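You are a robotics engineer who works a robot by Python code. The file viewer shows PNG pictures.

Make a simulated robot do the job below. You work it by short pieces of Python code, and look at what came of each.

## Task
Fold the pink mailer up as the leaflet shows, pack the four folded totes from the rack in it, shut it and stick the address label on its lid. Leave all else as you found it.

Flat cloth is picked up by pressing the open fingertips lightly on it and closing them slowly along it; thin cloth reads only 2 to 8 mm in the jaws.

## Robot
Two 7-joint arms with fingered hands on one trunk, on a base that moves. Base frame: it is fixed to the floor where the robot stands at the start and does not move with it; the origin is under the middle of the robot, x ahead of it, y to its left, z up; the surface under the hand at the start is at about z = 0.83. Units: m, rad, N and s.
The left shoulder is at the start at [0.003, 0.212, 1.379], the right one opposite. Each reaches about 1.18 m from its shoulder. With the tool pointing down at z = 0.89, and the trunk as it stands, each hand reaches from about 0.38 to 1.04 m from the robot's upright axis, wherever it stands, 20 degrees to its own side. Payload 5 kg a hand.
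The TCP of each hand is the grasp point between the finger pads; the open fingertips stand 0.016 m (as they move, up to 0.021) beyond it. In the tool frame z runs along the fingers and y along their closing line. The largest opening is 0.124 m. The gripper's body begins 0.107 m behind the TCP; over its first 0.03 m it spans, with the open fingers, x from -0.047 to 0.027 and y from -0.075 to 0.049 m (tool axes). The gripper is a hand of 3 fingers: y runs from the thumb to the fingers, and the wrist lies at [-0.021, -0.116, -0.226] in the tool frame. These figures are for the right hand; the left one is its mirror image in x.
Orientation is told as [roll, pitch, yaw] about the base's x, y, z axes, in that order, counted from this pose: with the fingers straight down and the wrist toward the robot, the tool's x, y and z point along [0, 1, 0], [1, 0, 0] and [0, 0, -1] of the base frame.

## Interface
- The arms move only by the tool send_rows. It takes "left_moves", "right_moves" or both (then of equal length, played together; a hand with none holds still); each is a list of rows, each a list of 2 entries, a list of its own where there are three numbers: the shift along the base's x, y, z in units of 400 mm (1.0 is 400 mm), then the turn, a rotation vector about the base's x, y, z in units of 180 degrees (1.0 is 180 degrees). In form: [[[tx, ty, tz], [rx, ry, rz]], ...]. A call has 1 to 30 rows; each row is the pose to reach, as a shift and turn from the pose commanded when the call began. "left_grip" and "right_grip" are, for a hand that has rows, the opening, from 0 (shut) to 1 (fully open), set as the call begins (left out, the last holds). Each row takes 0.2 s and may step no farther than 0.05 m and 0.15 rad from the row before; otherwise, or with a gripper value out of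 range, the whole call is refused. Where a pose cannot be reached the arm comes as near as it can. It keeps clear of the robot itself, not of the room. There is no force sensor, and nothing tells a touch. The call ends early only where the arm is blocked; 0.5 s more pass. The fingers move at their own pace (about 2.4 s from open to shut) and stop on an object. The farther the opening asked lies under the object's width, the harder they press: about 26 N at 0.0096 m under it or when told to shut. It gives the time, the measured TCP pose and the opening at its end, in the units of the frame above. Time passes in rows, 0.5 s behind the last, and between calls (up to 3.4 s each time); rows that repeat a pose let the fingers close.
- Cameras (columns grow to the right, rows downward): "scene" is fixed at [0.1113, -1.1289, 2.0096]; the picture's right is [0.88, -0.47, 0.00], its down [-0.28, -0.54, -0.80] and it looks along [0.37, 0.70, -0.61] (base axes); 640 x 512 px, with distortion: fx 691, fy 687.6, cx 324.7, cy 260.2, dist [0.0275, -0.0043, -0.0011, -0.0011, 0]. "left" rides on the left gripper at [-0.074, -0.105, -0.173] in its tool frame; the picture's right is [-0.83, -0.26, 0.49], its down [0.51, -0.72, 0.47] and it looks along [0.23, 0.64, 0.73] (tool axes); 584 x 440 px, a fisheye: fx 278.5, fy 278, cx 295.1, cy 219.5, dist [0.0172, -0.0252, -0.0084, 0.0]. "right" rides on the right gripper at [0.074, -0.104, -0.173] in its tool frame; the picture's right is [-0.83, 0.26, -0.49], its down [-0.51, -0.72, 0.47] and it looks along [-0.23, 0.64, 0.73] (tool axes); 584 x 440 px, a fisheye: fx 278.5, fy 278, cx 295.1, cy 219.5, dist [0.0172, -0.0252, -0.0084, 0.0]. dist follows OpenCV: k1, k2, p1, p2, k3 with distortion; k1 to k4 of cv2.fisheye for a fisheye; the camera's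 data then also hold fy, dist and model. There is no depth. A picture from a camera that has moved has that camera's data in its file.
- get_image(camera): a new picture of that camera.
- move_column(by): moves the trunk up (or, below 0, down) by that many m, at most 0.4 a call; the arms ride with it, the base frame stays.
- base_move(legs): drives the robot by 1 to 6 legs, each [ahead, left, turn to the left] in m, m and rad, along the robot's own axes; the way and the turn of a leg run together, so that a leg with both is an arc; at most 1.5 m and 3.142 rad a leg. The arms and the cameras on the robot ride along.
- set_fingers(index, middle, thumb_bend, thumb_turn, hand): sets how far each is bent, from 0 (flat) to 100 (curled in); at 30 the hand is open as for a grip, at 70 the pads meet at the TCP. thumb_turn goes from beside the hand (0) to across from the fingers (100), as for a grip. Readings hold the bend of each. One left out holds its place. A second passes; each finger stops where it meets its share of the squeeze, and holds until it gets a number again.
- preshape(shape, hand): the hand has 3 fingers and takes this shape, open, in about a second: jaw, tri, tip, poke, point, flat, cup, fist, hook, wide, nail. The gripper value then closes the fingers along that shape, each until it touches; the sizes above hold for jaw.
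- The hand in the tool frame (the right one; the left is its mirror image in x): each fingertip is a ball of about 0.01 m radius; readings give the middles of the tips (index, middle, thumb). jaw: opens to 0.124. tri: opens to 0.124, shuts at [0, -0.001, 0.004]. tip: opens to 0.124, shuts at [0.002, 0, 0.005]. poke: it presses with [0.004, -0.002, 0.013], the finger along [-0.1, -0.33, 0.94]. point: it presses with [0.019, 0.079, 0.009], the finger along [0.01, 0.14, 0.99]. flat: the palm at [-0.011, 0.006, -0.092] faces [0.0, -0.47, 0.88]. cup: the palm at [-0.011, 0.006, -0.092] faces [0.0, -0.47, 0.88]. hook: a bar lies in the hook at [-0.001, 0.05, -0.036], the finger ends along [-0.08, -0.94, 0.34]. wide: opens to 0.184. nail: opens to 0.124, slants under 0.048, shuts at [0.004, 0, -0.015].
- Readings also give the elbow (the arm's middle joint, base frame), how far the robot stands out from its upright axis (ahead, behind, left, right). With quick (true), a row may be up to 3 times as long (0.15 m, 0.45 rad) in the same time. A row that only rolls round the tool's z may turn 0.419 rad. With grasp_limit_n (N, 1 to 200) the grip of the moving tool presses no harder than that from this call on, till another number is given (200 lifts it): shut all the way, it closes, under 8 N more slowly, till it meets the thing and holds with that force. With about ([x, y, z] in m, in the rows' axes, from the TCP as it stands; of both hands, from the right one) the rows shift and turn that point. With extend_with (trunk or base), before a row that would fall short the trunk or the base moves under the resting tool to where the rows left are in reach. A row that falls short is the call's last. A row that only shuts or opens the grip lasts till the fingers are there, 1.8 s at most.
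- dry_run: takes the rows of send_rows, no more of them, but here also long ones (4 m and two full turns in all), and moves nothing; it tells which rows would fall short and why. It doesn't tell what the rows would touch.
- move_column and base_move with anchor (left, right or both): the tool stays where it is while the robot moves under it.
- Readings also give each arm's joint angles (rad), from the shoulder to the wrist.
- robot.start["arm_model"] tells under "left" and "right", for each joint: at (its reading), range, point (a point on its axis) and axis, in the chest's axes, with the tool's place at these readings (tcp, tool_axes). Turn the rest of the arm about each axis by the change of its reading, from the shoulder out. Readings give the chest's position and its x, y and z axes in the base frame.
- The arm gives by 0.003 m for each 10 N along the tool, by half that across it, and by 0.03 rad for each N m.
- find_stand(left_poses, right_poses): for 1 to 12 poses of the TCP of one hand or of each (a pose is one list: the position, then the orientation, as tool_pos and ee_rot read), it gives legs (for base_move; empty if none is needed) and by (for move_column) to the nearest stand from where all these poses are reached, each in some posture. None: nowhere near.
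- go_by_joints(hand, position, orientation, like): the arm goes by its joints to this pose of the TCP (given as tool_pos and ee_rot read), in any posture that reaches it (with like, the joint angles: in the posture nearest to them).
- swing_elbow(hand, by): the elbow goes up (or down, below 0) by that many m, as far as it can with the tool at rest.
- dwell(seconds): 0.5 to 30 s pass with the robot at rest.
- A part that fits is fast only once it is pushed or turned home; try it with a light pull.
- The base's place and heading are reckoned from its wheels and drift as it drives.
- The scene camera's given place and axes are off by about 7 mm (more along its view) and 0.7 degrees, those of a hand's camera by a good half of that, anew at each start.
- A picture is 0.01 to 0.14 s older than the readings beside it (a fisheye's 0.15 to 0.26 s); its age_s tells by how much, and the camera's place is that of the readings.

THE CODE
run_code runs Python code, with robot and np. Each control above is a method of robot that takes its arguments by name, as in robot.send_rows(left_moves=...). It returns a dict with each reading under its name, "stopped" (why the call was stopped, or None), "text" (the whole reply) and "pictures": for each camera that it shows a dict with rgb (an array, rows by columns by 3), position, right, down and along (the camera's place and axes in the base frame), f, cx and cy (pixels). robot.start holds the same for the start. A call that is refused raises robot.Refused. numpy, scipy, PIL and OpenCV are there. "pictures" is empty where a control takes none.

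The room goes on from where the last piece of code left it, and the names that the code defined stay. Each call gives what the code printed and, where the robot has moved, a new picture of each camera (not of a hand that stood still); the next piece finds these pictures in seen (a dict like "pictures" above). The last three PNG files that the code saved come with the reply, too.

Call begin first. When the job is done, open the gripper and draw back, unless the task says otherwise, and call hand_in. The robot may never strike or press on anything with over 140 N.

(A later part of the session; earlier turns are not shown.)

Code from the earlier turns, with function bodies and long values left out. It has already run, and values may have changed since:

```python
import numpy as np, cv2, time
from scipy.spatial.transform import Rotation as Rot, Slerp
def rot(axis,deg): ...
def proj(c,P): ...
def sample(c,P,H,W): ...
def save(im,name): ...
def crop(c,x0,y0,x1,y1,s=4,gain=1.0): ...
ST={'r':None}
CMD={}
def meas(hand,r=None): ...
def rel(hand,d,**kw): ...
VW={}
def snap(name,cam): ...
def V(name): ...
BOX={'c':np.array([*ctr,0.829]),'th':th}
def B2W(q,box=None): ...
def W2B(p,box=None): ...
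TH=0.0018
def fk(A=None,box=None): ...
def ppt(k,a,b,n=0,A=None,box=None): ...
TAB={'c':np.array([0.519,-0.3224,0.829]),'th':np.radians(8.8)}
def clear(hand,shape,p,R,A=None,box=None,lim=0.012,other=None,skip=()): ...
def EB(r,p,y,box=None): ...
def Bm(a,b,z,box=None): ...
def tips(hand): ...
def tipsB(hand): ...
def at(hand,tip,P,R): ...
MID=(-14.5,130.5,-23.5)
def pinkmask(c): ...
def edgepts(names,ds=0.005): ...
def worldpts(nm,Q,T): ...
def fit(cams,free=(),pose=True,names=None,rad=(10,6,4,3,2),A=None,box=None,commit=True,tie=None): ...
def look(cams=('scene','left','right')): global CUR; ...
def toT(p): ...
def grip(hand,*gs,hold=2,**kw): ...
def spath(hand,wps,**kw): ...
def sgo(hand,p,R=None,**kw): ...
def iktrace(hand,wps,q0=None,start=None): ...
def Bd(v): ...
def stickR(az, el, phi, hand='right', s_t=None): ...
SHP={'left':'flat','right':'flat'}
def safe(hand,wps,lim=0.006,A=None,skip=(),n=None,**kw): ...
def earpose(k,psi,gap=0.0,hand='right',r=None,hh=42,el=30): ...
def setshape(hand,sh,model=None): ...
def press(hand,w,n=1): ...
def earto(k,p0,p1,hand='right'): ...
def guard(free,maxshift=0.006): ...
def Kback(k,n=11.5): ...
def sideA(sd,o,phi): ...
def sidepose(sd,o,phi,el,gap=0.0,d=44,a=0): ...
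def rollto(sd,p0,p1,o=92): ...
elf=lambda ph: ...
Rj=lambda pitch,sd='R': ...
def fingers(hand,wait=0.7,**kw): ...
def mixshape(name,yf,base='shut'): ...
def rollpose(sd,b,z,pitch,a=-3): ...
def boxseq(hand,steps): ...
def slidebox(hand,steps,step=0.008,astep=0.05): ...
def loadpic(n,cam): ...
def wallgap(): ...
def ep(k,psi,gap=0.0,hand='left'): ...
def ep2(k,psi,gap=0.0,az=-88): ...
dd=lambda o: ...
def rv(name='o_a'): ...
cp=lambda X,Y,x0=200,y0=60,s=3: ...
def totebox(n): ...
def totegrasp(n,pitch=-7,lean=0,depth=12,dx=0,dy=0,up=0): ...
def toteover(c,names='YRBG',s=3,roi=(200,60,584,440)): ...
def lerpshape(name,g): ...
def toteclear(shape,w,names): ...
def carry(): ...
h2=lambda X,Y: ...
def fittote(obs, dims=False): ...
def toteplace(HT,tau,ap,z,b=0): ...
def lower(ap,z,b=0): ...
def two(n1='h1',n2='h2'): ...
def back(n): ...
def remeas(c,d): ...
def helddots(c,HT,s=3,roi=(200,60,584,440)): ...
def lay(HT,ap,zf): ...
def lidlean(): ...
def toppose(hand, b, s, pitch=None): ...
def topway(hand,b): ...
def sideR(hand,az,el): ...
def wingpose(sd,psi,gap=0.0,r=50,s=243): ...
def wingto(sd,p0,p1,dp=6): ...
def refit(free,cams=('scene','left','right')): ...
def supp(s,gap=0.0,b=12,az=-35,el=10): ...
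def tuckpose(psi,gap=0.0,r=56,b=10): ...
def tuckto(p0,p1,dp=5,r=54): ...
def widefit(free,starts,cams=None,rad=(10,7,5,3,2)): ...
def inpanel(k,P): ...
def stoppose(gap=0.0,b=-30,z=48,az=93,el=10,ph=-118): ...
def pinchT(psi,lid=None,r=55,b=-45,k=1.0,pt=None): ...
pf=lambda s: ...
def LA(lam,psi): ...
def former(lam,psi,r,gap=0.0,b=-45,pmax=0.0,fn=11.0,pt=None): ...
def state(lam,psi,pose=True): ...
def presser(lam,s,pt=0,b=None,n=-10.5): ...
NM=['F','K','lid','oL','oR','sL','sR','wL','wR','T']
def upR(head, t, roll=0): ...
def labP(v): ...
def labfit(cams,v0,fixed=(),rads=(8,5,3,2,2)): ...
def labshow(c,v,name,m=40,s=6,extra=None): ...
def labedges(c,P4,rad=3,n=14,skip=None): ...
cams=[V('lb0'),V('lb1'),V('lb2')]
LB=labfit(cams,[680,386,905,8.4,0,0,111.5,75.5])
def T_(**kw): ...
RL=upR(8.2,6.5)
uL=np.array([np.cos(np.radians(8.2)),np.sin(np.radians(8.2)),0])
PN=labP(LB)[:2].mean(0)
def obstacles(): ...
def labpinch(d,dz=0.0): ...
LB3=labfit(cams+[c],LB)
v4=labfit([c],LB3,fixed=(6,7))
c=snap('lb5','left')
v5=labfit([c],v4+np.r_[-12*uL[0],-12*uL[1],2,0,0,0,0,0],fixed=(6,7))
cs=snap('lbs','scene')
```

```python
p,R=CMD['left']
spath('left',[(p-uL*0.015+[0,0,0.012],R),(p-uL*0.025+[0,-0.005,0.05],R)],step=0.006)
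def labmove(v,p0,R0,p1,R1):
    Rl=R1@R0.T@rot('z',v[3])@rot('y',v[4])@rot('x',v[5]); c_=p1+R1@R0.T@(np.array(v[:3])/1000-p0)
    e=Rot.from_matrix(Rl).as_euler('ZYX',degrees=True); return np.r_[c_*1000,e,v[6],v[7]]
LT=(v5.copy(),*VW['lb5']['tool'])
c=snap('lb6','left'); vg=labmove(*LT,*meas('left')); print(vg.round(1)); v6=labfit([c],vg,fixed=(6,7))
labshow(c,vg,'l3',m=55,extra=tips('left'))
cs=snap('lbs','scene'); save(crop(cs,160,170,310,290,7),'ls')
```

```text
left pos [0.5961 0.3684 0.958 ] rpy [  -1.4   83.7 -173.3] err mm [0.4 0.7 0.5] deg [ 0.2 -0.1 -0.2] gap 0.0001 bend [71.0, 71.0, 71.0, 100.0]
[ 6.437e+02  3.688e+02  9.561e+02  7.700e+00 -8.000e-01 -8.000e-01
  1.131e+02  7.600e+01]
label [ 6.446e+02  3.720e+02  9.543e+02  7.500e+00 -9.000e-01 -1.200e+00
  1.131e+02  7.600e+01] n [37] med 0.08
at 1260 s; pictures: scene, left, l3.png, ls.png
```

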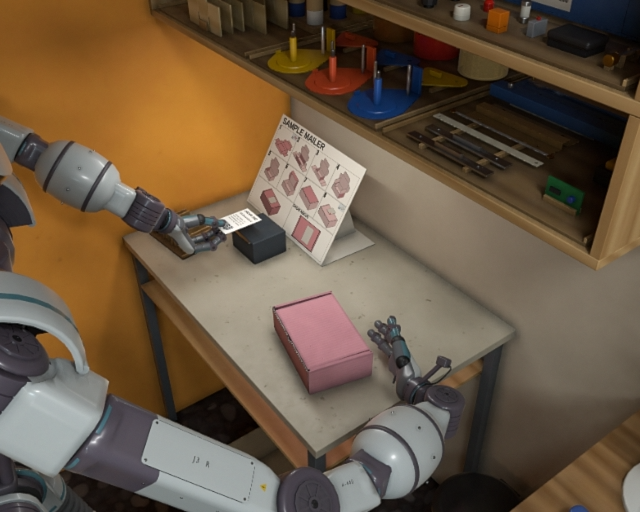

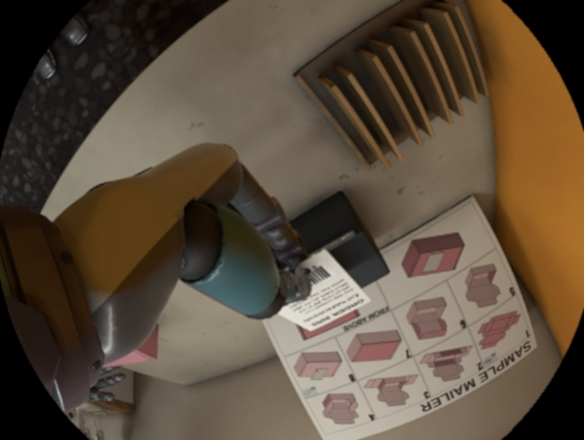

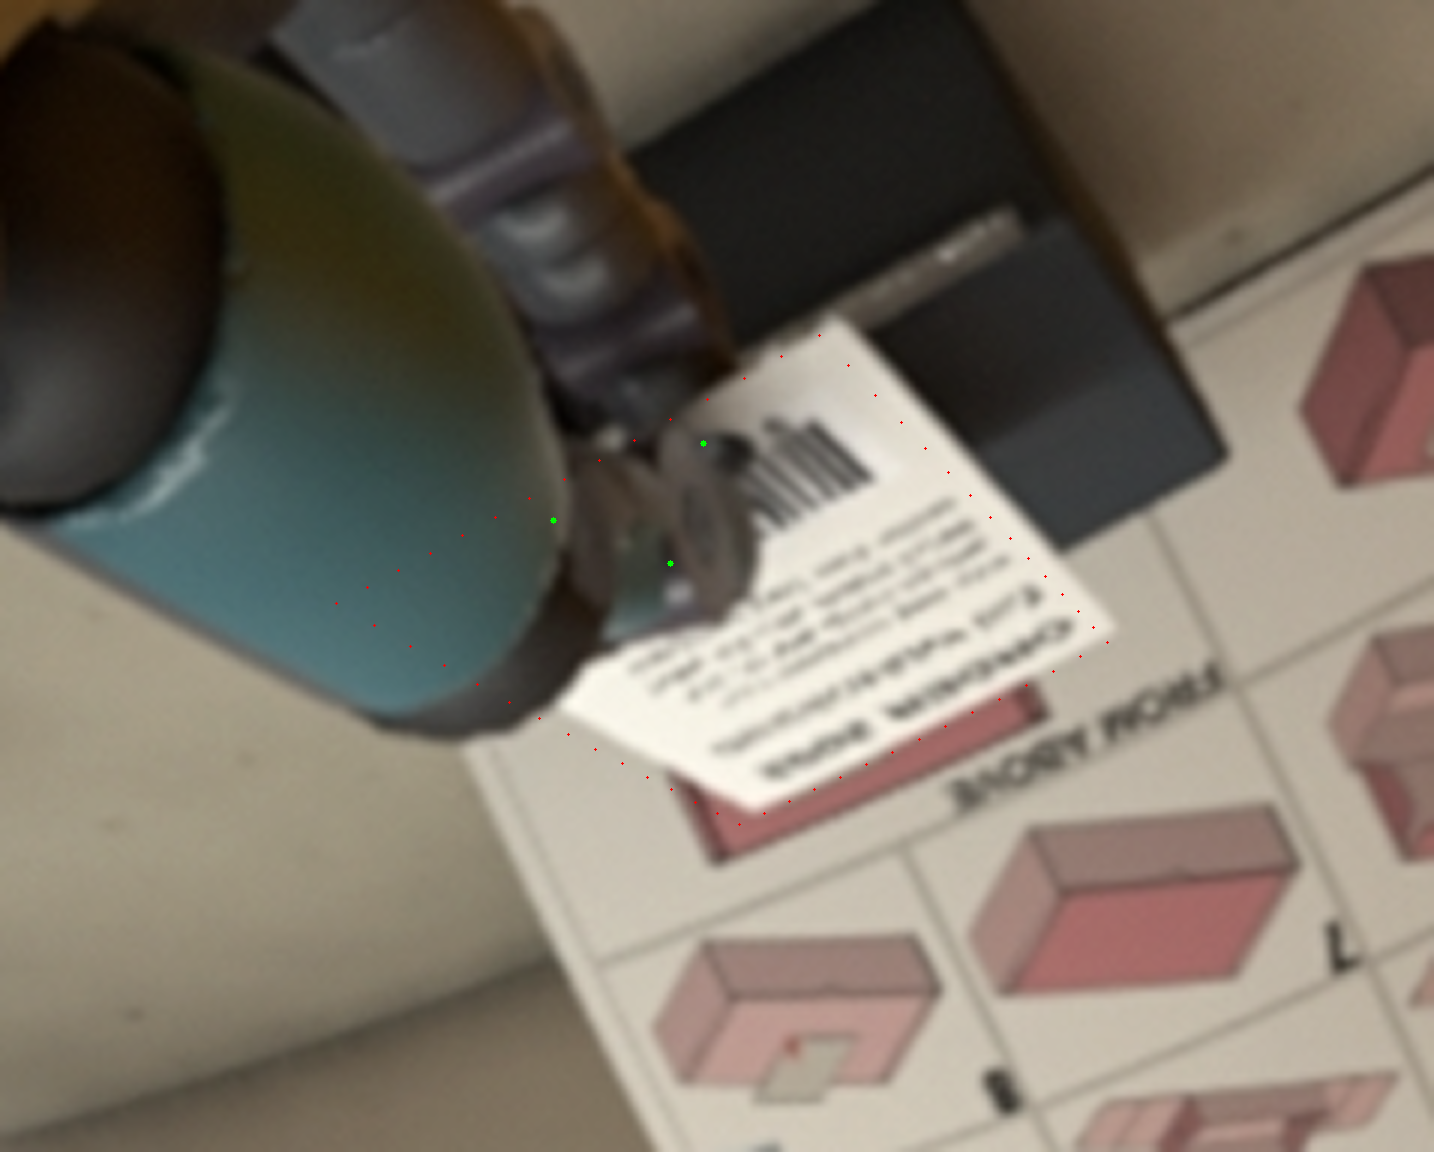

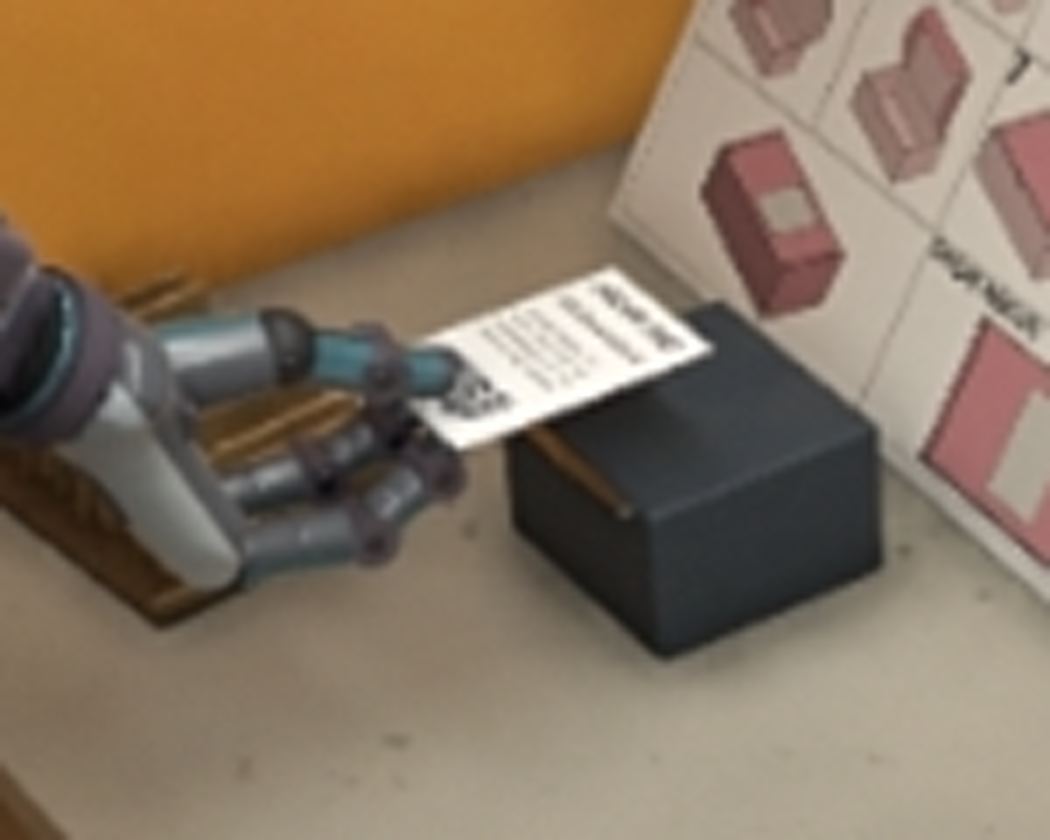

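```python
np.set_printoptions(suppress=True)
def labR(v): return rot('z',v[3])@rot('y',v[4])@rot('x',v[5])
def intool(v,p,R): return R.T@(np.array(v[:3])/1000-p),R.T@labR(v)
Ls=[intool(LB3,*VW['lb4']['tool']),intool(v4,*VW['lb4']['tool']),intool(v5,*VW['lb5']['tool']),intool(v6,*VW['lb6']['tool'])]
for t_,R_ in Ls: print((t_*1000).round(1),R_[:,0].round(3),R_[:,1].round(3))
LH=[np.mean([l[0] for l in Ls],0),Rot.from_matrix([l[1] for l in Ls]).mean().as_matrix()]
LIDZ=75.0
def labplace(h,tilt=19,a=56,b=-19.5,yaw=0):
    # far edge's middle at (a,b), h mm over the lid
    Rl=rot('z',np.degrees(BOX['th'])+yaw)@rot('y',tilt); c_=Bm(a,b,LIDZ+h)-Rl[:,0]*0.056; R=Rl@LH[1].T; return c_-R@LH[0],R
print('lid z',(W2B(ppt('lid',170,0,0))*1000).round(1),(W2B(ppt('lid',290,0,0))*1000).round(1),TH)
for tl in (17,19,21,23): print(tl,(W2B(labplace(0,tl)[0])*1000).round(1),clear('left','g00',*labplace(0,tl),lim=0.015))
w=[(np.array([0.60,0.27,0.99]),upR(5,12)),labplace(50,19,b=120),labplace(40,20),labplace(20,20)]
iktrace('left',w)
safe('left',w,lim=0.008,step=0.02,astep=0.07)
look(); fit(list(CUR.values()),[],rad=(8,6,4,3,2),names=NM)
def labnow():
    p,R=meas('left'); return np.r_[(p+R@LH[0])*1000,Rot.from_matrix(R@LH[1]).as_euler('ZYX',degrees=True),112.6,76]
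vg=labnow(); print(vg.round(1)); v7=labfit(list(CUR.values()),vg,fixed=(6,7),rads=(4,3,2,2))
for k in CUR: labshow(CUR[k],vg,'l_'+k,m=70,s=4)
```

```text
[ 2.1 -4.  46.5] [-0.006 -0.123  0.992] [-1.    -0.008 -0.007]
[ 3.1 -2.  46.2] [-0.007 -0.119  0.993] [-1.     0.    -0.007]
[ 6.3 -3.3 47.1] [ 0.006 -0.124  0.992] [-1.     0.017  0.008]
[ 3.2 -1.7 48.6] [ 0.01  -0.125  0.992] [-1.     0.023  0.013]
lid z [58.1 -0.  73.9] [-61.9  -0.   74.2] 0.0018
17 [-41.7 -15.9 108.1] {'F': (-0.3, 'middle'), 'lid': (1.4, 'middle'), 'T': (1.4, 'middle')}
19 [-40.5 -15.9 111.5] {'F': (4.3, 'middle'), 'lid': (5.8, 'middle'), 'T': (5.8, 'middle')}
21 [-39.1 -15.9 114.8] {'F': (9.0, 'middle'), 'lid': (10.2, 'middle'), 'T': (10.2, 'middle')}
23 [-37.7 -15.9 118.1] {'F': (13.5, 'middle'), 'lid': (14.5, 'middle'), 'T': (14.5, 'middle')}
  q [ 1.02  1.47 -1.44  2.17  0.45 -0.82 -1.85] err 0.000 margin 0.34 elbow [0.09 0.49 1.33] wrist [0.41 0.23 1.15]
  q [ 1.18  1.08 -1.41  2.17  0.79 -1.22 -2.06] err 0.000 margin 0.31 elbow [0.25 0.42 1.26] wrist [0.48 0.05 1.19]
  q [ 1.18  0.8  -1.44  2.16  0.71 -1.43 -1.87] err 0.000 margin 0.34 elbow [0.34 0.33 1.21] wrist [ 0.47 -0.09  1.19]
  q [ 1.16  0.79 -1.46  2.14  0.68 -1.41 -1.87] err 0.000 margin 0.38 elbow [0.34 0.33 1.2 ] wrist [ 0.47 -0.09  1.17]
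left pos [ 0.6216 -0.0823  0.9632] rpy [ -0.7  63.3 173.5] err mm [-1.6  1.1 -0.4] deg [-0.2 -0.3  0.2] gap 0.0001 bend [71.0, 71.0, 71.0, 100.0]
fit: c [ 0.6633 -0.0713  0.8305] th -5.81 {} n 1307 med px 0.45 shift [-1.1  0.4  0.2]
[664.3 -90.3 944.5  -5.8  19.6  -0.1 112.6  76. ]
label [667.7 -90.5 948.3  -5.5  21.4   1.1 112.6  76. ] n [42, 36, 44] med 0.26
at 1265 s; pictures: scene, left, l_scene.png, l_left.png, l_right.png
```

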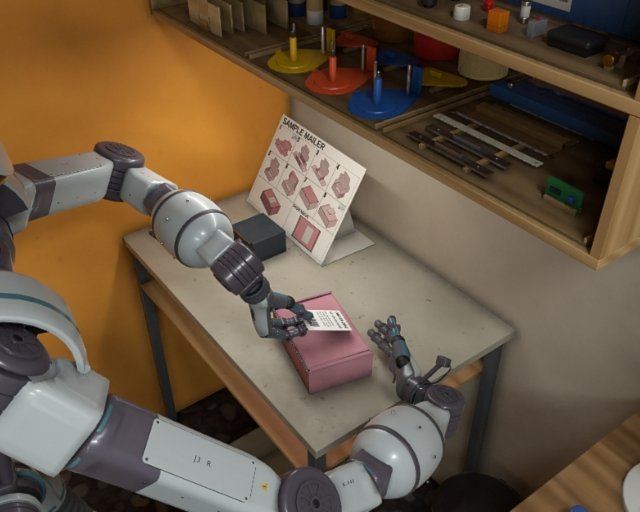

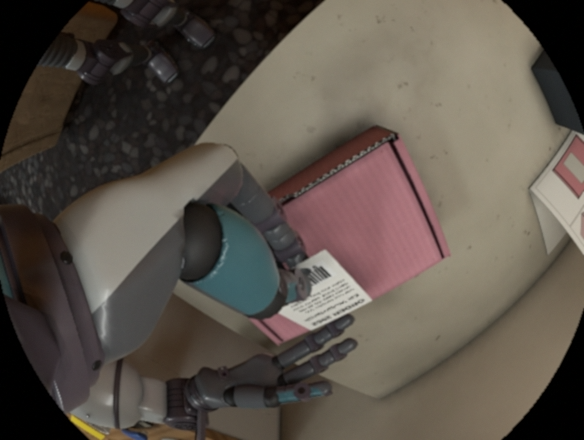

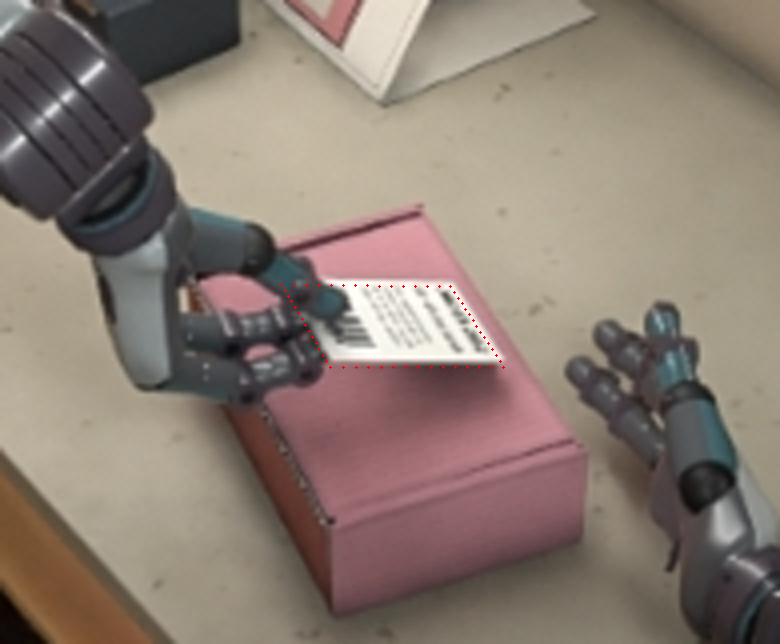

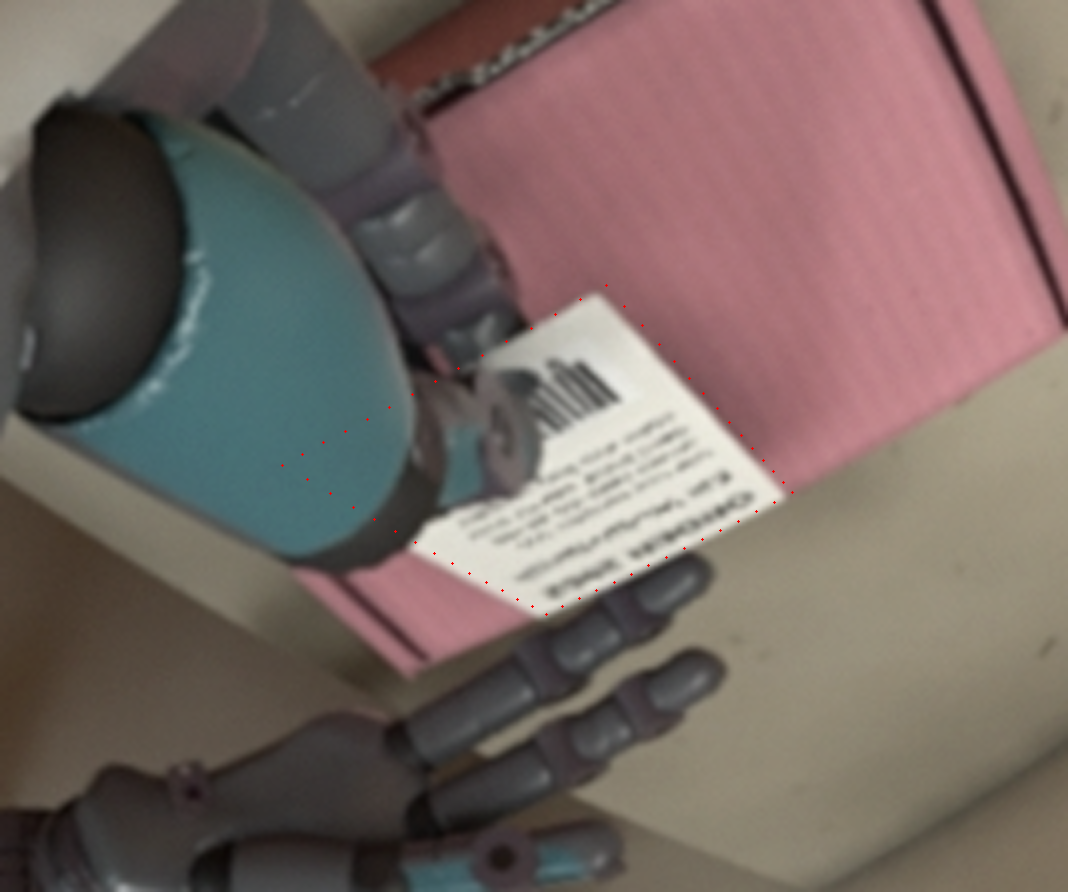

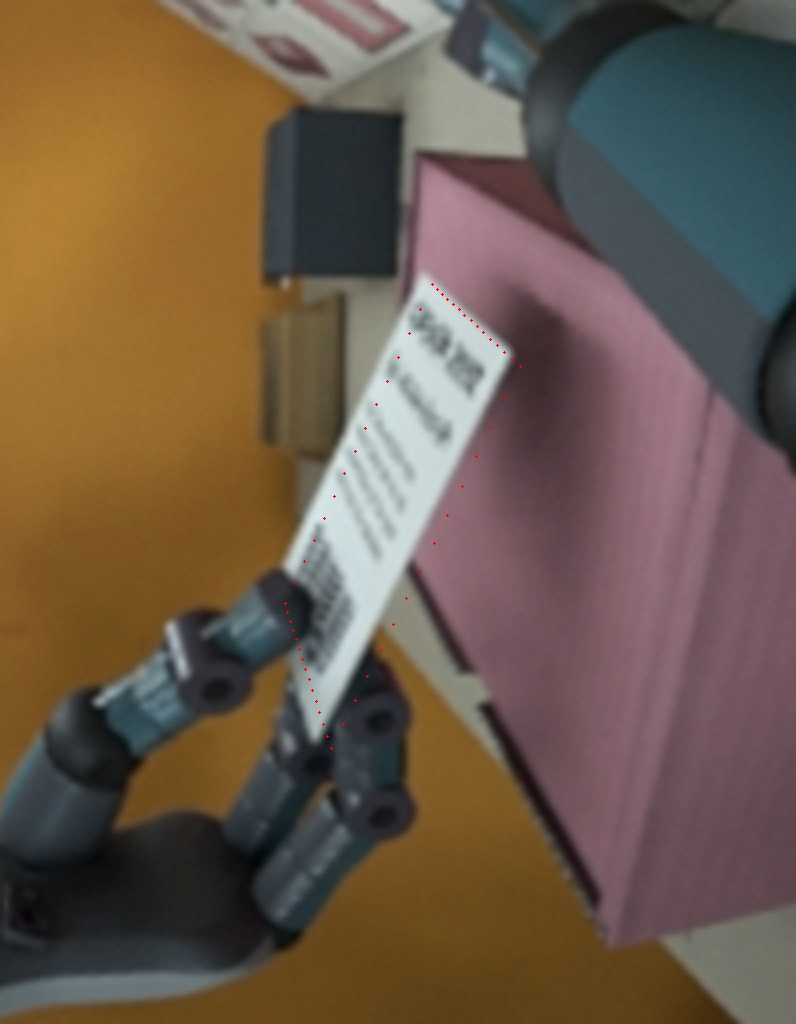

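```python
C7=dict(CUR); T7=meas('left')
w=[at('right',MID,Bm(135,-140,110),stickR(90,15,-112,'right')),at('right',MID,Bm(130,-210,170),stickR(80,30,-70,'right')),(Bm(50,-260,230),EB(15,0,45))]
iktrace('right',w)
safe('right',w,lim=0.012)
setshape('right','poke')
print(ST['r']['right_fingertips'])
PK=np.array(ST['r']['right_fingertips'][0])*1000
def poke(a,b,z,yaw=75,tilt=10): return at('right',PK,Bm(a,b,z),EB(0,-tilt,yaw))
for yaw in (60,75,90):
    p,R=poke(47,-19.5,89,yaw); print(yaw,clear('right','poke',p,R,lim=0.03,other=('g00',*labplace(0,20))))
    iktrace('right',[poke(60,-100,170,yaw),poke(47,-19.5,130,yaw),(p,R)])
```

```text
q [ 0.92  0.62 -0.96  1.16  2.41 -1.26  0.32] err 0.000 margin 0.43 elbow [ 0.33 -0.66  1.11] wrist [ 0.74 -0.53  1.02]
  q [ 0.99  0.86 -0.99  1.51  2.05 -1.1   0.09] err 0.000 margin 0.54 elbow [ 0.29 -0.75  1.18] wrist [ 0.69 -0.56  1.15]
  q [ 1.2   0.9  -1.12  1.78  1.45 -1.01  0.16] err 0.000 margin 0.73 elbow [ 0.31 -0.76  1.24] wrist [ 0.65 -0.47  1.27]
right pos [ 0.6859 -0.3362  1.0599] rpy [15.1 -0.1 39.5] err mm [-0.8 -1.2 -0.6] deg [ 0.1 -0.   0.3] gap 0.1191 bend [0.0, 0.0, 70.0, 0.0]
right poke [71.0, 93.0, 100.0, 100.0] [[0.0051, 0.0006, 0.0042], [-0.013, -0.0042, -0.0568], [0.0076, -0.0038, -0.0497]]
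[[0.0051, 0.0006, 0.0042], [-0.013, -0.0042, -0.0568], [0.0076, -0.0038, -0.0497]]
60 {'K': (22.9, 'index'), 'lid': (4.6, 'index'), 'other': (44.2, 'thumb-thumb')}
  q [ 1.15  0.64 -1.2   1.74  1.11 -0.85  0.06] err 0.000 margin 0.72 elbow [ 0.37 -0.67  1.18] wrist [ 0.64 -0.32  1.21]
  q [ 1.12  0.5  -1.24  1.67  0.96 -0.83  0.16] err 0.000 margin 0.79 elbow [ 0.4  -0.61  1.15] wrist [ 0.64 -0.24  1.17]
  q [ 1.08  0.49 -1.25  1.63  0.94 -0.78  0.13] err 0.000 margin 0.86 elbow [ 0.39 -0.6   1.13] wrist [ 0.64 -0.24  1.13]
75 {'K': (23.1, 'index'), 'lid': (4.6, 'index')}
  q [ 1.16  0.61 -1.16  1.63  1.43 -0.89 -0.4 ] err 0.000 margin 0.75 elbow [ 0.38 -0.66  1.18] wrist [ 0.68 -0.33  1.21]
  q [ 1.14  0.48 -1.22  1.56  1.31 -0.84 -0.31] err 0.000 margin 0.88 elbow [ 0.4  -0.6   1.16] wrist [ 0.68 -0.25  1.17]
  q [ 1.1   0.46 -1.23  1.52  1.3  -0.8  -0.36] err 0.000 margin 0.86 elbow [ 0.4  -0.59  1.14] wrist [ 0.68 -0.25  1.13]
90 {'K': (23.4, 'index'), 'lid': (4.6, 'index')}
  q [ 1.16  0.55 -1.12  1.5   1.66 -1.04 -0.78] err 0.000 margin 0.77 elbow [ 0.4  -0.63  1.18] wrist [ 0.72 -0.33  1.21]
  q [ 1.15  0.42 -1.18  1.43  1.57 -0.97 -0.73] err 0.000 margin 0.83 elbow [ 0.42 -0.57  1.16] wrist [ 0.72 -0.25  1.17]
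  q [ 1.11  0.41 -1.19  1.39  1.57 -0.94 -0.78] err 0.000 margin 0.81 elbow [ 0.41 -0.57  1.14] wrist [ 0.72 -0.25  1.13]
at 1271 s; pictures: scene, right
```

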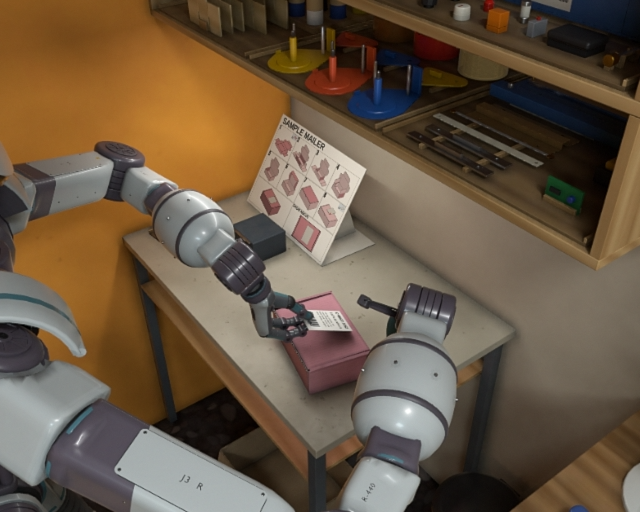

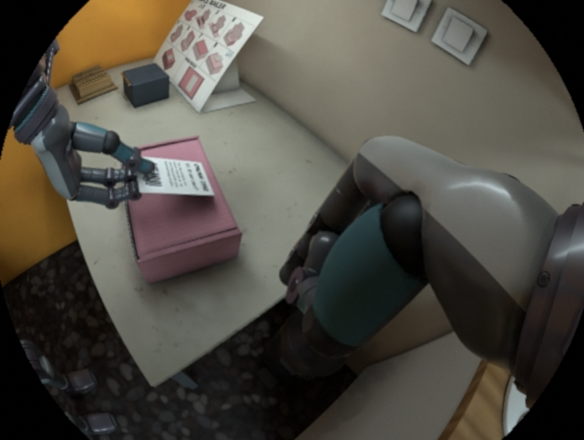

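```python
snap('r_a','right')
safe('right',[poke(70,-140,180,60),poke(70,-60,150,75)],lim=0.012)
look()
def pinkobs(c,rad):
    nm,Q=edgepts(['base','F','K','lid','oL','oR','sL','sR']); T=fk(); P,D=worldpts(nm,Q,T)
    im=np.log(cv2.GaussianBlur(c['rgb'].astype(np.float32),(0,0),0.8)+12); K_=pinkmask(c).astype(np.float32); C=im[...,0]-im[...,1]
    uv=proj(c,P); t=proj(c,P+D*0.001)-uv; t/=np.linalg.norm(t,axis=1)[:,None]+1e-9; n=np.stack([-t[:,1],t[:,0]],1)
    return nm,P,uv,n
def lidview(c,z=75.0,res=0.25):
    as_=np.arange(100,-100,-res); bs=np.arange(140,-140,-res); Bq,Aq=np.meshgrid(bs,as_)
    Rb=rot('z',np.degrees(BOX['th'])); P=np.stack([Aq,Bq,np.full_like(Aq,z)],-1)/1000@Rb.T+BOX['c']
    im=np.clip(sample(c,P,*Aq.shape)*1.15,0,255).astype(np.uint8).copy()
    px=lambda a,b:(int(round((140-b)/res)),int(round((100-a)/res)))
    for (a0,a1,b0,b1,col) in ((-78,78,-119,119,(0,255,0)),(-56,56,-57.5,18.5,(0,0,255))):
        for a in np.arange(a0,a1+0.1,4):
            for b in (b0,b1): cv2.circle(im,px(a,b),1,col,-1)
        for b in np.arange(b0,b1+0.1,4):
            for a in (a0,a1): cv2.circle(im,px(a,b),1,col,-1)
    return im
def labB(v): return (W2B(labP(v))*1000).round(1)
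for k,c in (('r_a',V('r_a')),('right',CUR['right']),('left',CUR['left']),('r_side',C7['right'])):
    print(k); fit([c],[],rad=(6,4,3,2),names=NM,commit=False)
allc=[V('r_a'),CUR['right'],CUR['left'],C7['right'],C7['scene']]
fit(allc,[],rad=(6,4,3,2),names=NM)
v8=labfit(allc,v7,fixed=(6,7),rads=(4,3,2,2)); print(labB(v8))
v8b=labfit(allc[:4],v7,fixed=(6,7),rads=(4,3,2,2)); print(labB(v8b))
labshow(CUR['right'],v8,'l_r',m=70,s=4); save(lidview(CUR['right']),'lv')
```

```text
right pos [ 0.7299 -0.1402  0.9856] rpy [-0.1 -9.7 69.3] err mm [-1.2  0.9  1.1] deg [-0.3  0.1  0.1] gap 0.0 bend [71.0, 93.0, 100.0, 100.0]
r_a
fit: c [ 0.6632 -0.0714  0.8305] th -5.64 {} n 479 med px 0.07 shift [-0.  -0.1  0.2]
right
fit: c [ 0.6626 -0.0731  0.8305] th -5.81 {} n 479 med px 0.06 shift [-0.6 -1.8 -0. ]
left
fit: c [ 0.66   -0.071   0.8305] th -5.73 {} n 313 med px 0.05 shift [-3.2  0.4  0.1]
r_side
fit: c [ 0.6644 -0.0719  0.8305] th -6.87 {} n 411 med px 0.52 shift [ 1.1 -0.6 -1.1]
fit: c [ 0.663  -0.0719  0.8305] th -5.86 {} n 2260 med px 0.47 shift [-0.2 -0.6 -0.1]
label [666.9 -90.8 947.5  -6.   22.    0.7 112.6  76. ] n [42, 44, 36, 43, 40] med 0.44
[[-46.2  19.7 138.6]
 [-46.7 -56.3 137.7]
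 [ 57.7 -56.6  95.5]
 [ 58.2  19.4  96.4]]
label [666.8 -91.  947.3  -6.2  22.2   0.5 112.6  76. ] n [41, 44, 36, 43] med 0.51
[[-46.1  19.7 138.4]
 [-46.8 -56.3 137.8]
 [ 57.4 -57.   95.2]
 [ 58.2  19.   95.8]]
at 1274 s; pictures: scene, right, l_r.png, lv.png
```

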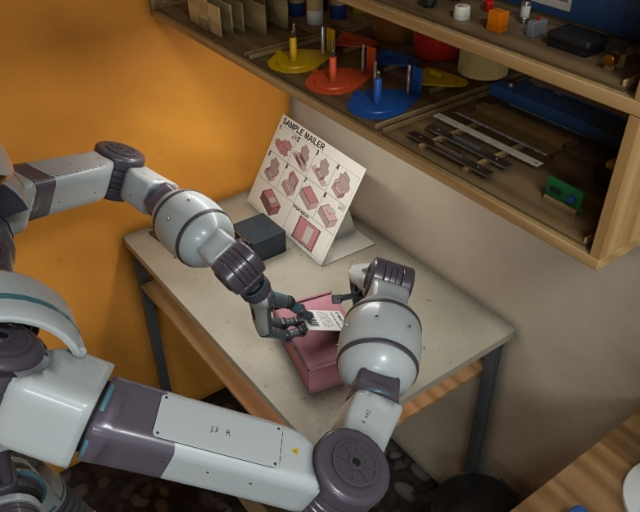

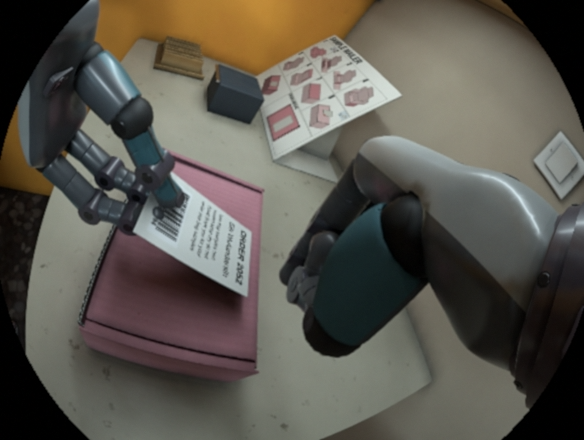

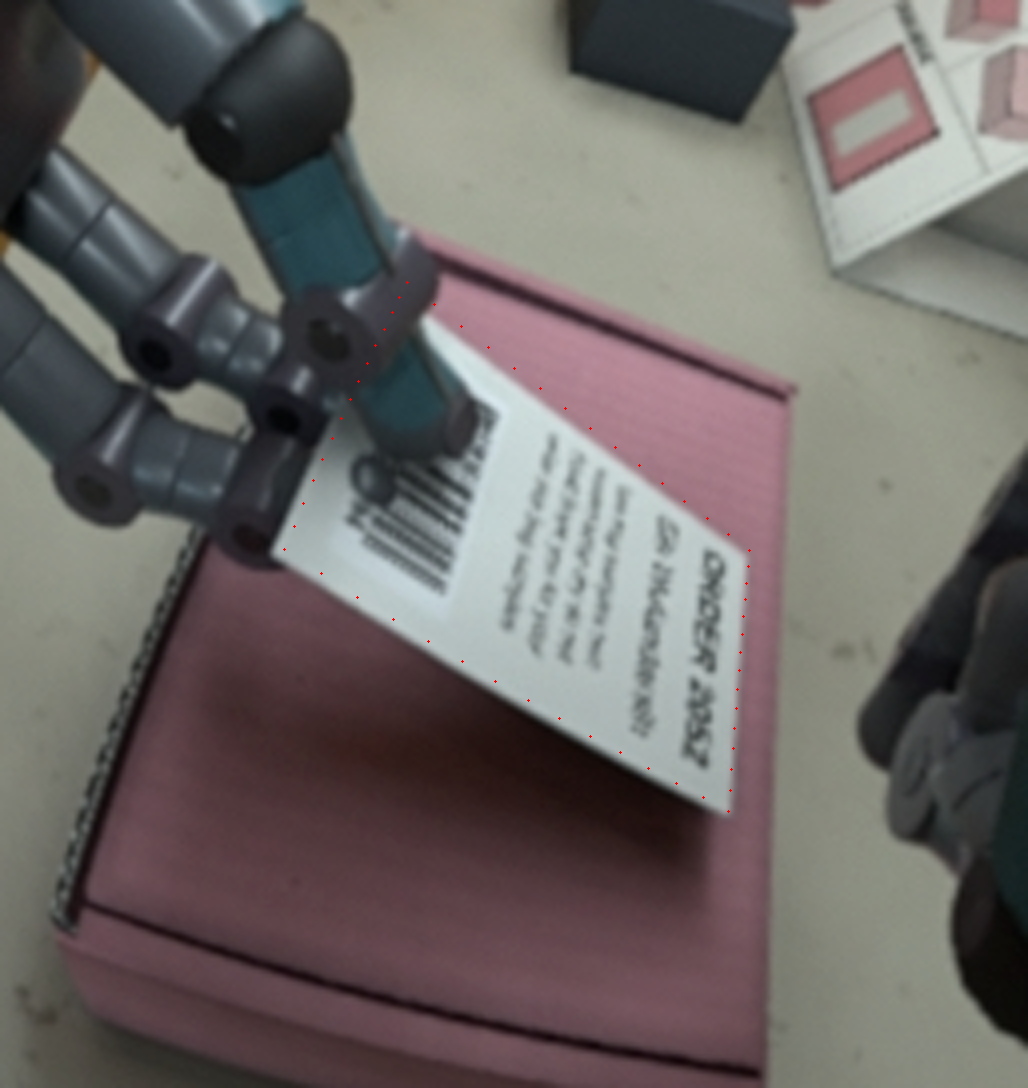

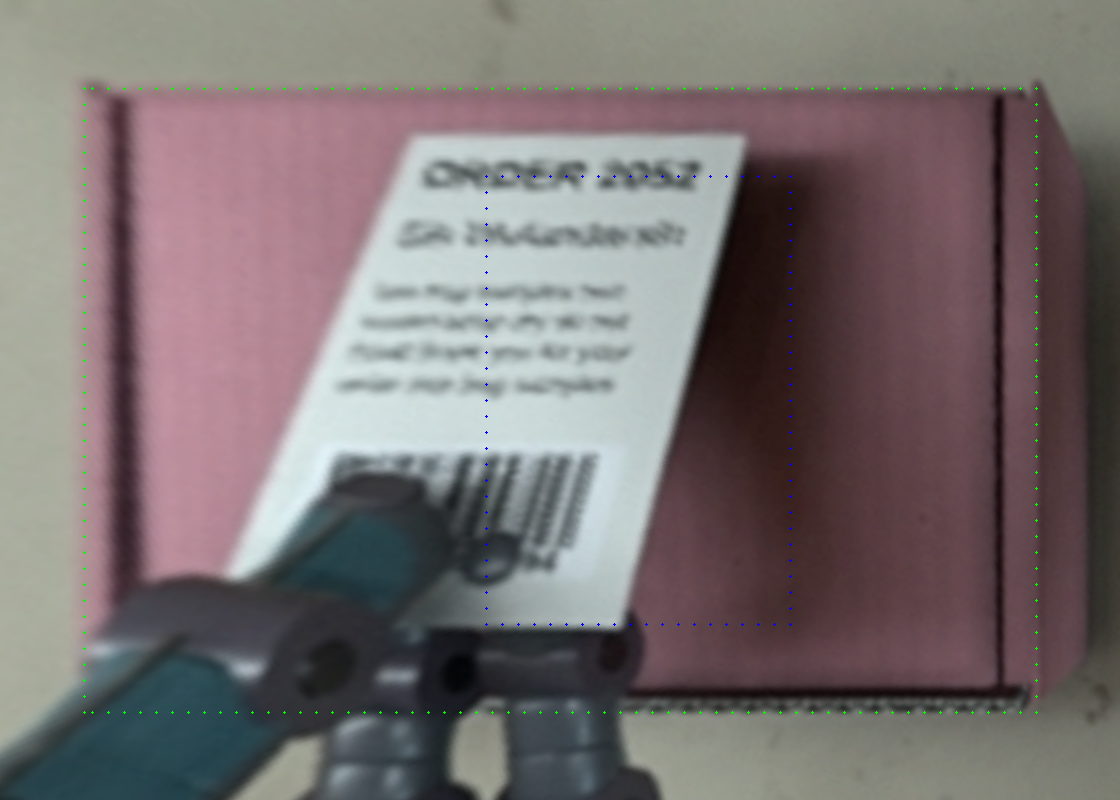

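```python
rel('left',Bd([-0.0003,-0.0009,-0.015]),step=0.004)
look(['left','right']); v9=labfit(list(CUR.values()),v8+np.r_[0,-1,-15,0,0,0,0,0],fixed=(6,7),rads=(4,3,2,2)); print(labB(v9))
rel('left',[0,0,-0.007],step=0.002)
look(['left','right']); v10=labfit(list(CUR.values()),v9+np.r_[0,0,-7,0,0,0,0,0],fixed=(6,7),rads=(4,3,2,2)); print(labB(v10))
print(tipsB('left'),clear('left','g00',*meas('left'),lim=0.015))
labshow(CUR['right'],v10,'l_r',m=70,s=4); save(lidview(CUR['right']),'lv'); save(lidview(CUR['left']),'lv2')
```

```text
left pos [ 0.6227 -0.0828  0.9491] rpy [ -1.   62.9 173.1] err mm [-0.1  1.5  0.5] deg [0. 0. 0.] gap 0.0001 bend [71.0, 71.0, 71.0, 100.0]
label [666.8 -91.3 931.3  -6.3  21.2   0.8 112.6  76. ] n [40, 44] med 0.11
[[-46.2  19.5 121.7]
 [-47.2 -56.5 120.7]
 [ 57.7 -57.3  80. ]
 [ 58.8  18.7  81. ]]
left pos [ 0.6219 -0.084   0.9424] rpy [ -1.   62.9 173. ] err mm [-0.9  0.3  0.8] deg [ 0.  0. -0.] gap 0.0001 bend [71.0, 71.0, 71.0, 100.0]
label [666.2 -92.3 924.5  -6.2  21.1   0.7 112.6  76. ] n [40, 44] med 0.13
[[-46.9  18.4 114.7]
 [-47.8 -57.6 113.8]
 [ 57.3 -58.2  73.3]
 [ 58.2  17.8  74.2]]
[[-38.1  -7.4 104.9]
 [-40.1 -31.7 103.1]
 [-33.8 -16.5 117.7]] {'F': (5.5, 'middle'), 'lid': (6.8, 'middle'), 'T': (6.8, 'middle')}
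at 1276 s; pictures: scene, left, l_r.png, lv.png, lv2.png
```

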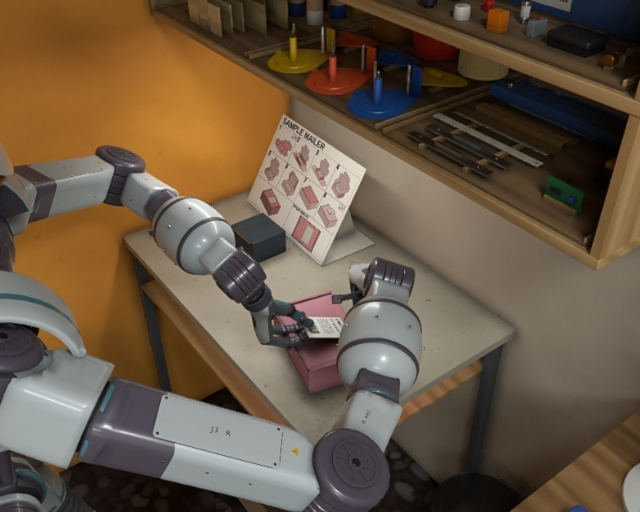

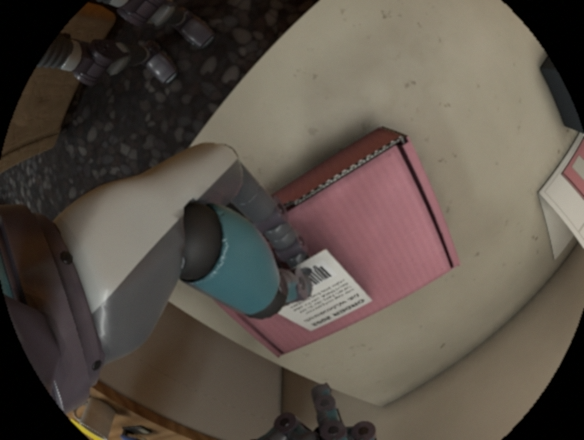

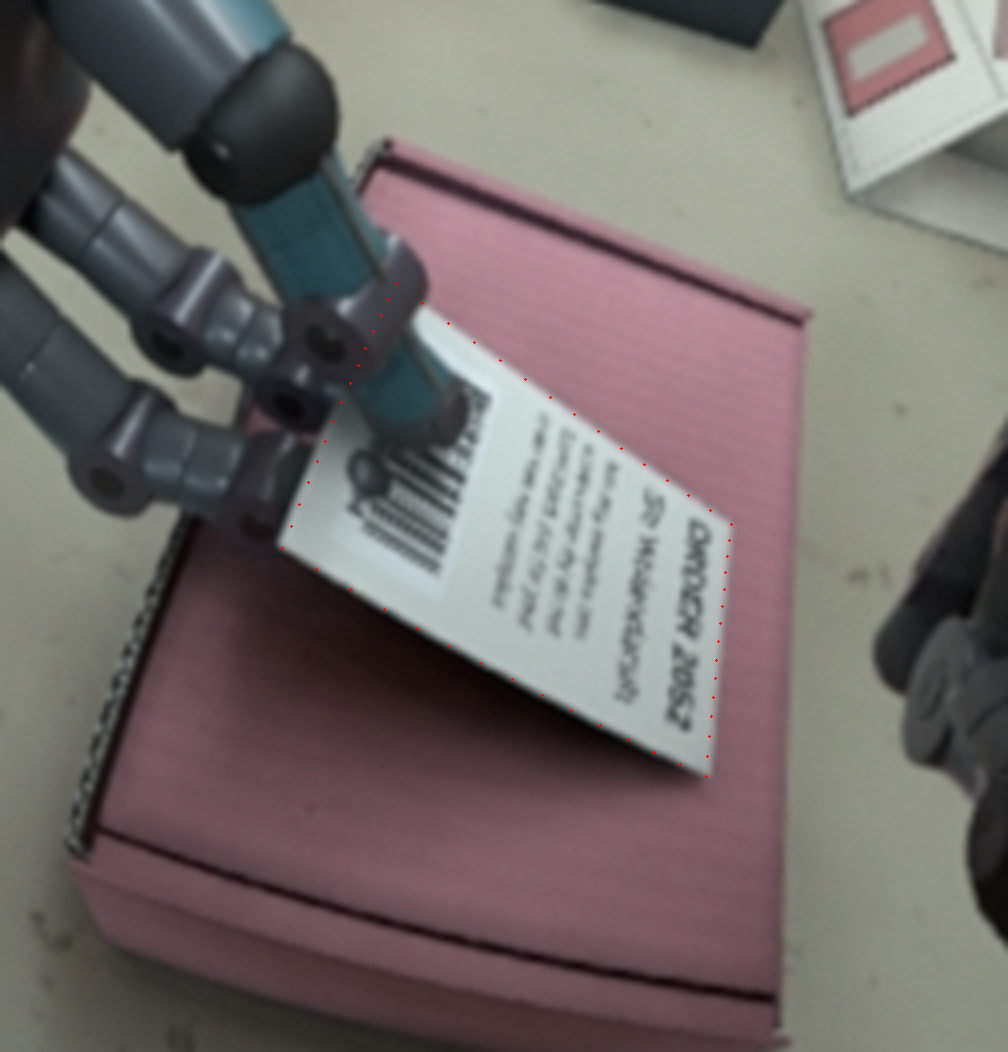

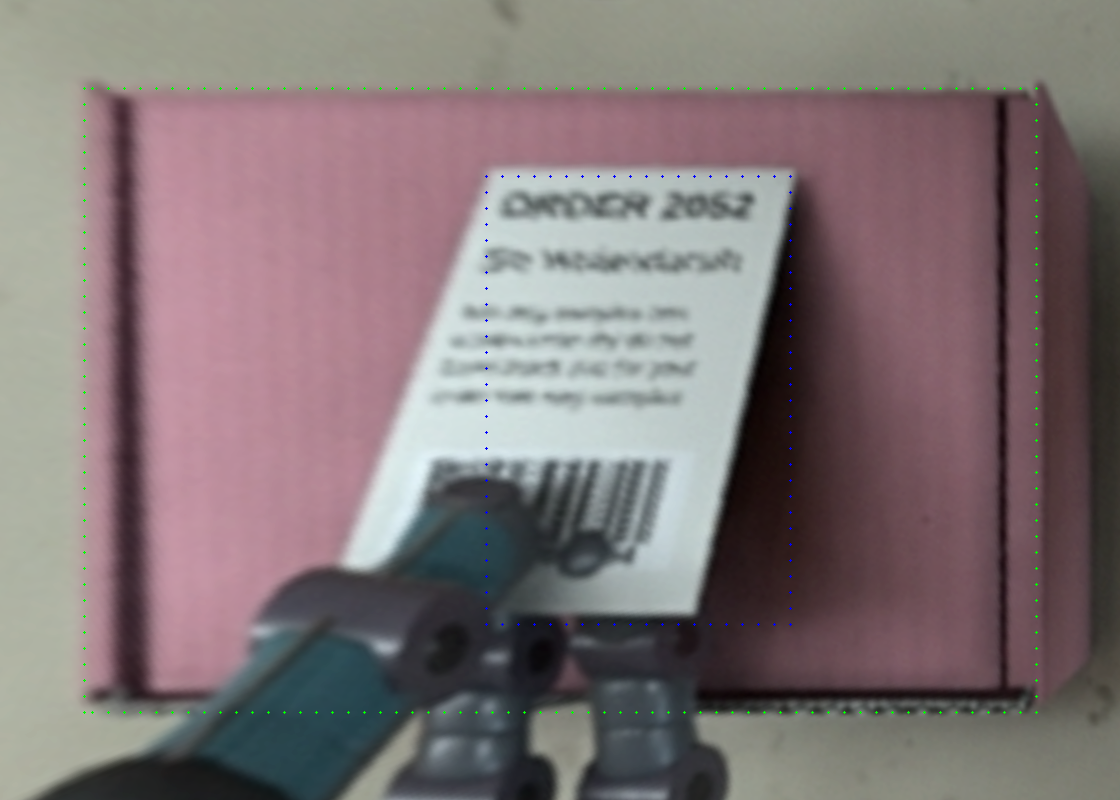

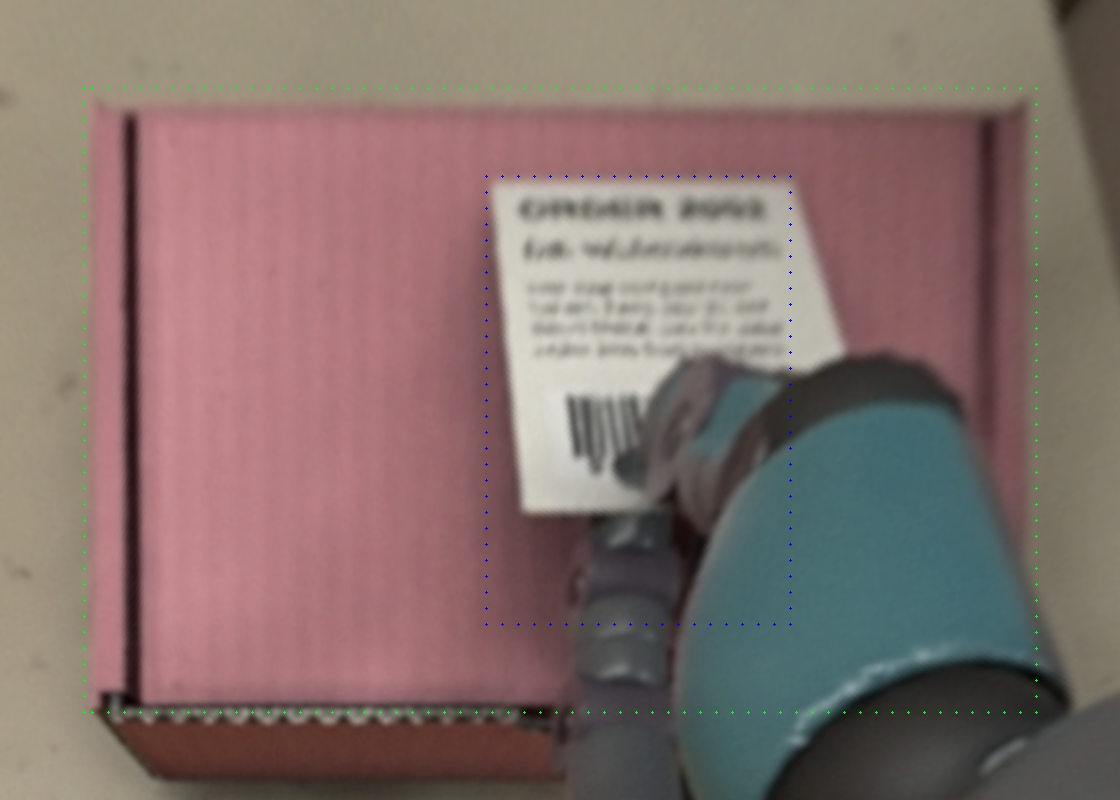

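```python
rel('left',[0,0,-0.003],step=0.001)
look(['left','right']); v11=labfit(list(CUR.values()),v10+np.r_[0,0,-2,0,0,0,0,0],fixed=(6,7),rads=(4,3,2,2)); print(labB(v11))
labshow(CUR['right'],v11,'l_r',m=70,s=4)
safe('right',[poke(52,-25,115),poke(51,-19.8,96)],lim=0.006,step=0.012)
print(tipsB('right')[0])
look(['left','right']); v12=labfit(list(CUR.values()),v11,fixed=(6,7),rads=(4,3,2,2)); print(labB(v12))
labshow(CUR['left'],v12,'l_l',m=70,s=4,extra=tips('right')[:1])
```

```text
left pos [ 0.6234 -0.0844  0.9396] rpy [ -1.  63. 173.] err mm [ 0.6 -0.1  1. ] deg [ 0. -0.  0.] gap 0.0001 bend [71.0, 71.0, 71.0, 100.0]
label [667.7 -92.5 921.9  -6.   19.4   1.1 112.6  76. ] n [40, 42] med 0.20
[[-46.1  18.1 110.9]
 [-46.7 -57.9 109.4]
 [ 59.5 -58.   72. ]
 [ 60.1  17.9  73.4]]
right pos [ 0.7145 -0.1001  0.9311] rpy [-0.1 -9.7 69.3] err mm [-1.5 -0.2  0.6] deg [-0.3  0.1  0.1] gap 0.0 bend [71.0, 93.0, 100.0, 100.0]
[ 49.5 -20.2  96.6]
label [664.2 -92.1 924.4  -6.1  18.5   0.6 112.6  76. ] n [30, 25] med 0.11
[[-49.9  18.3 112.1]
 [-50.4 -57.7 111.3]
 [ 56.4 -58.1  75.7]
 [ 56.9  17.9  76.4]]
at 1279 s; pictures: scene, right, l_r.png, l_l.png
```

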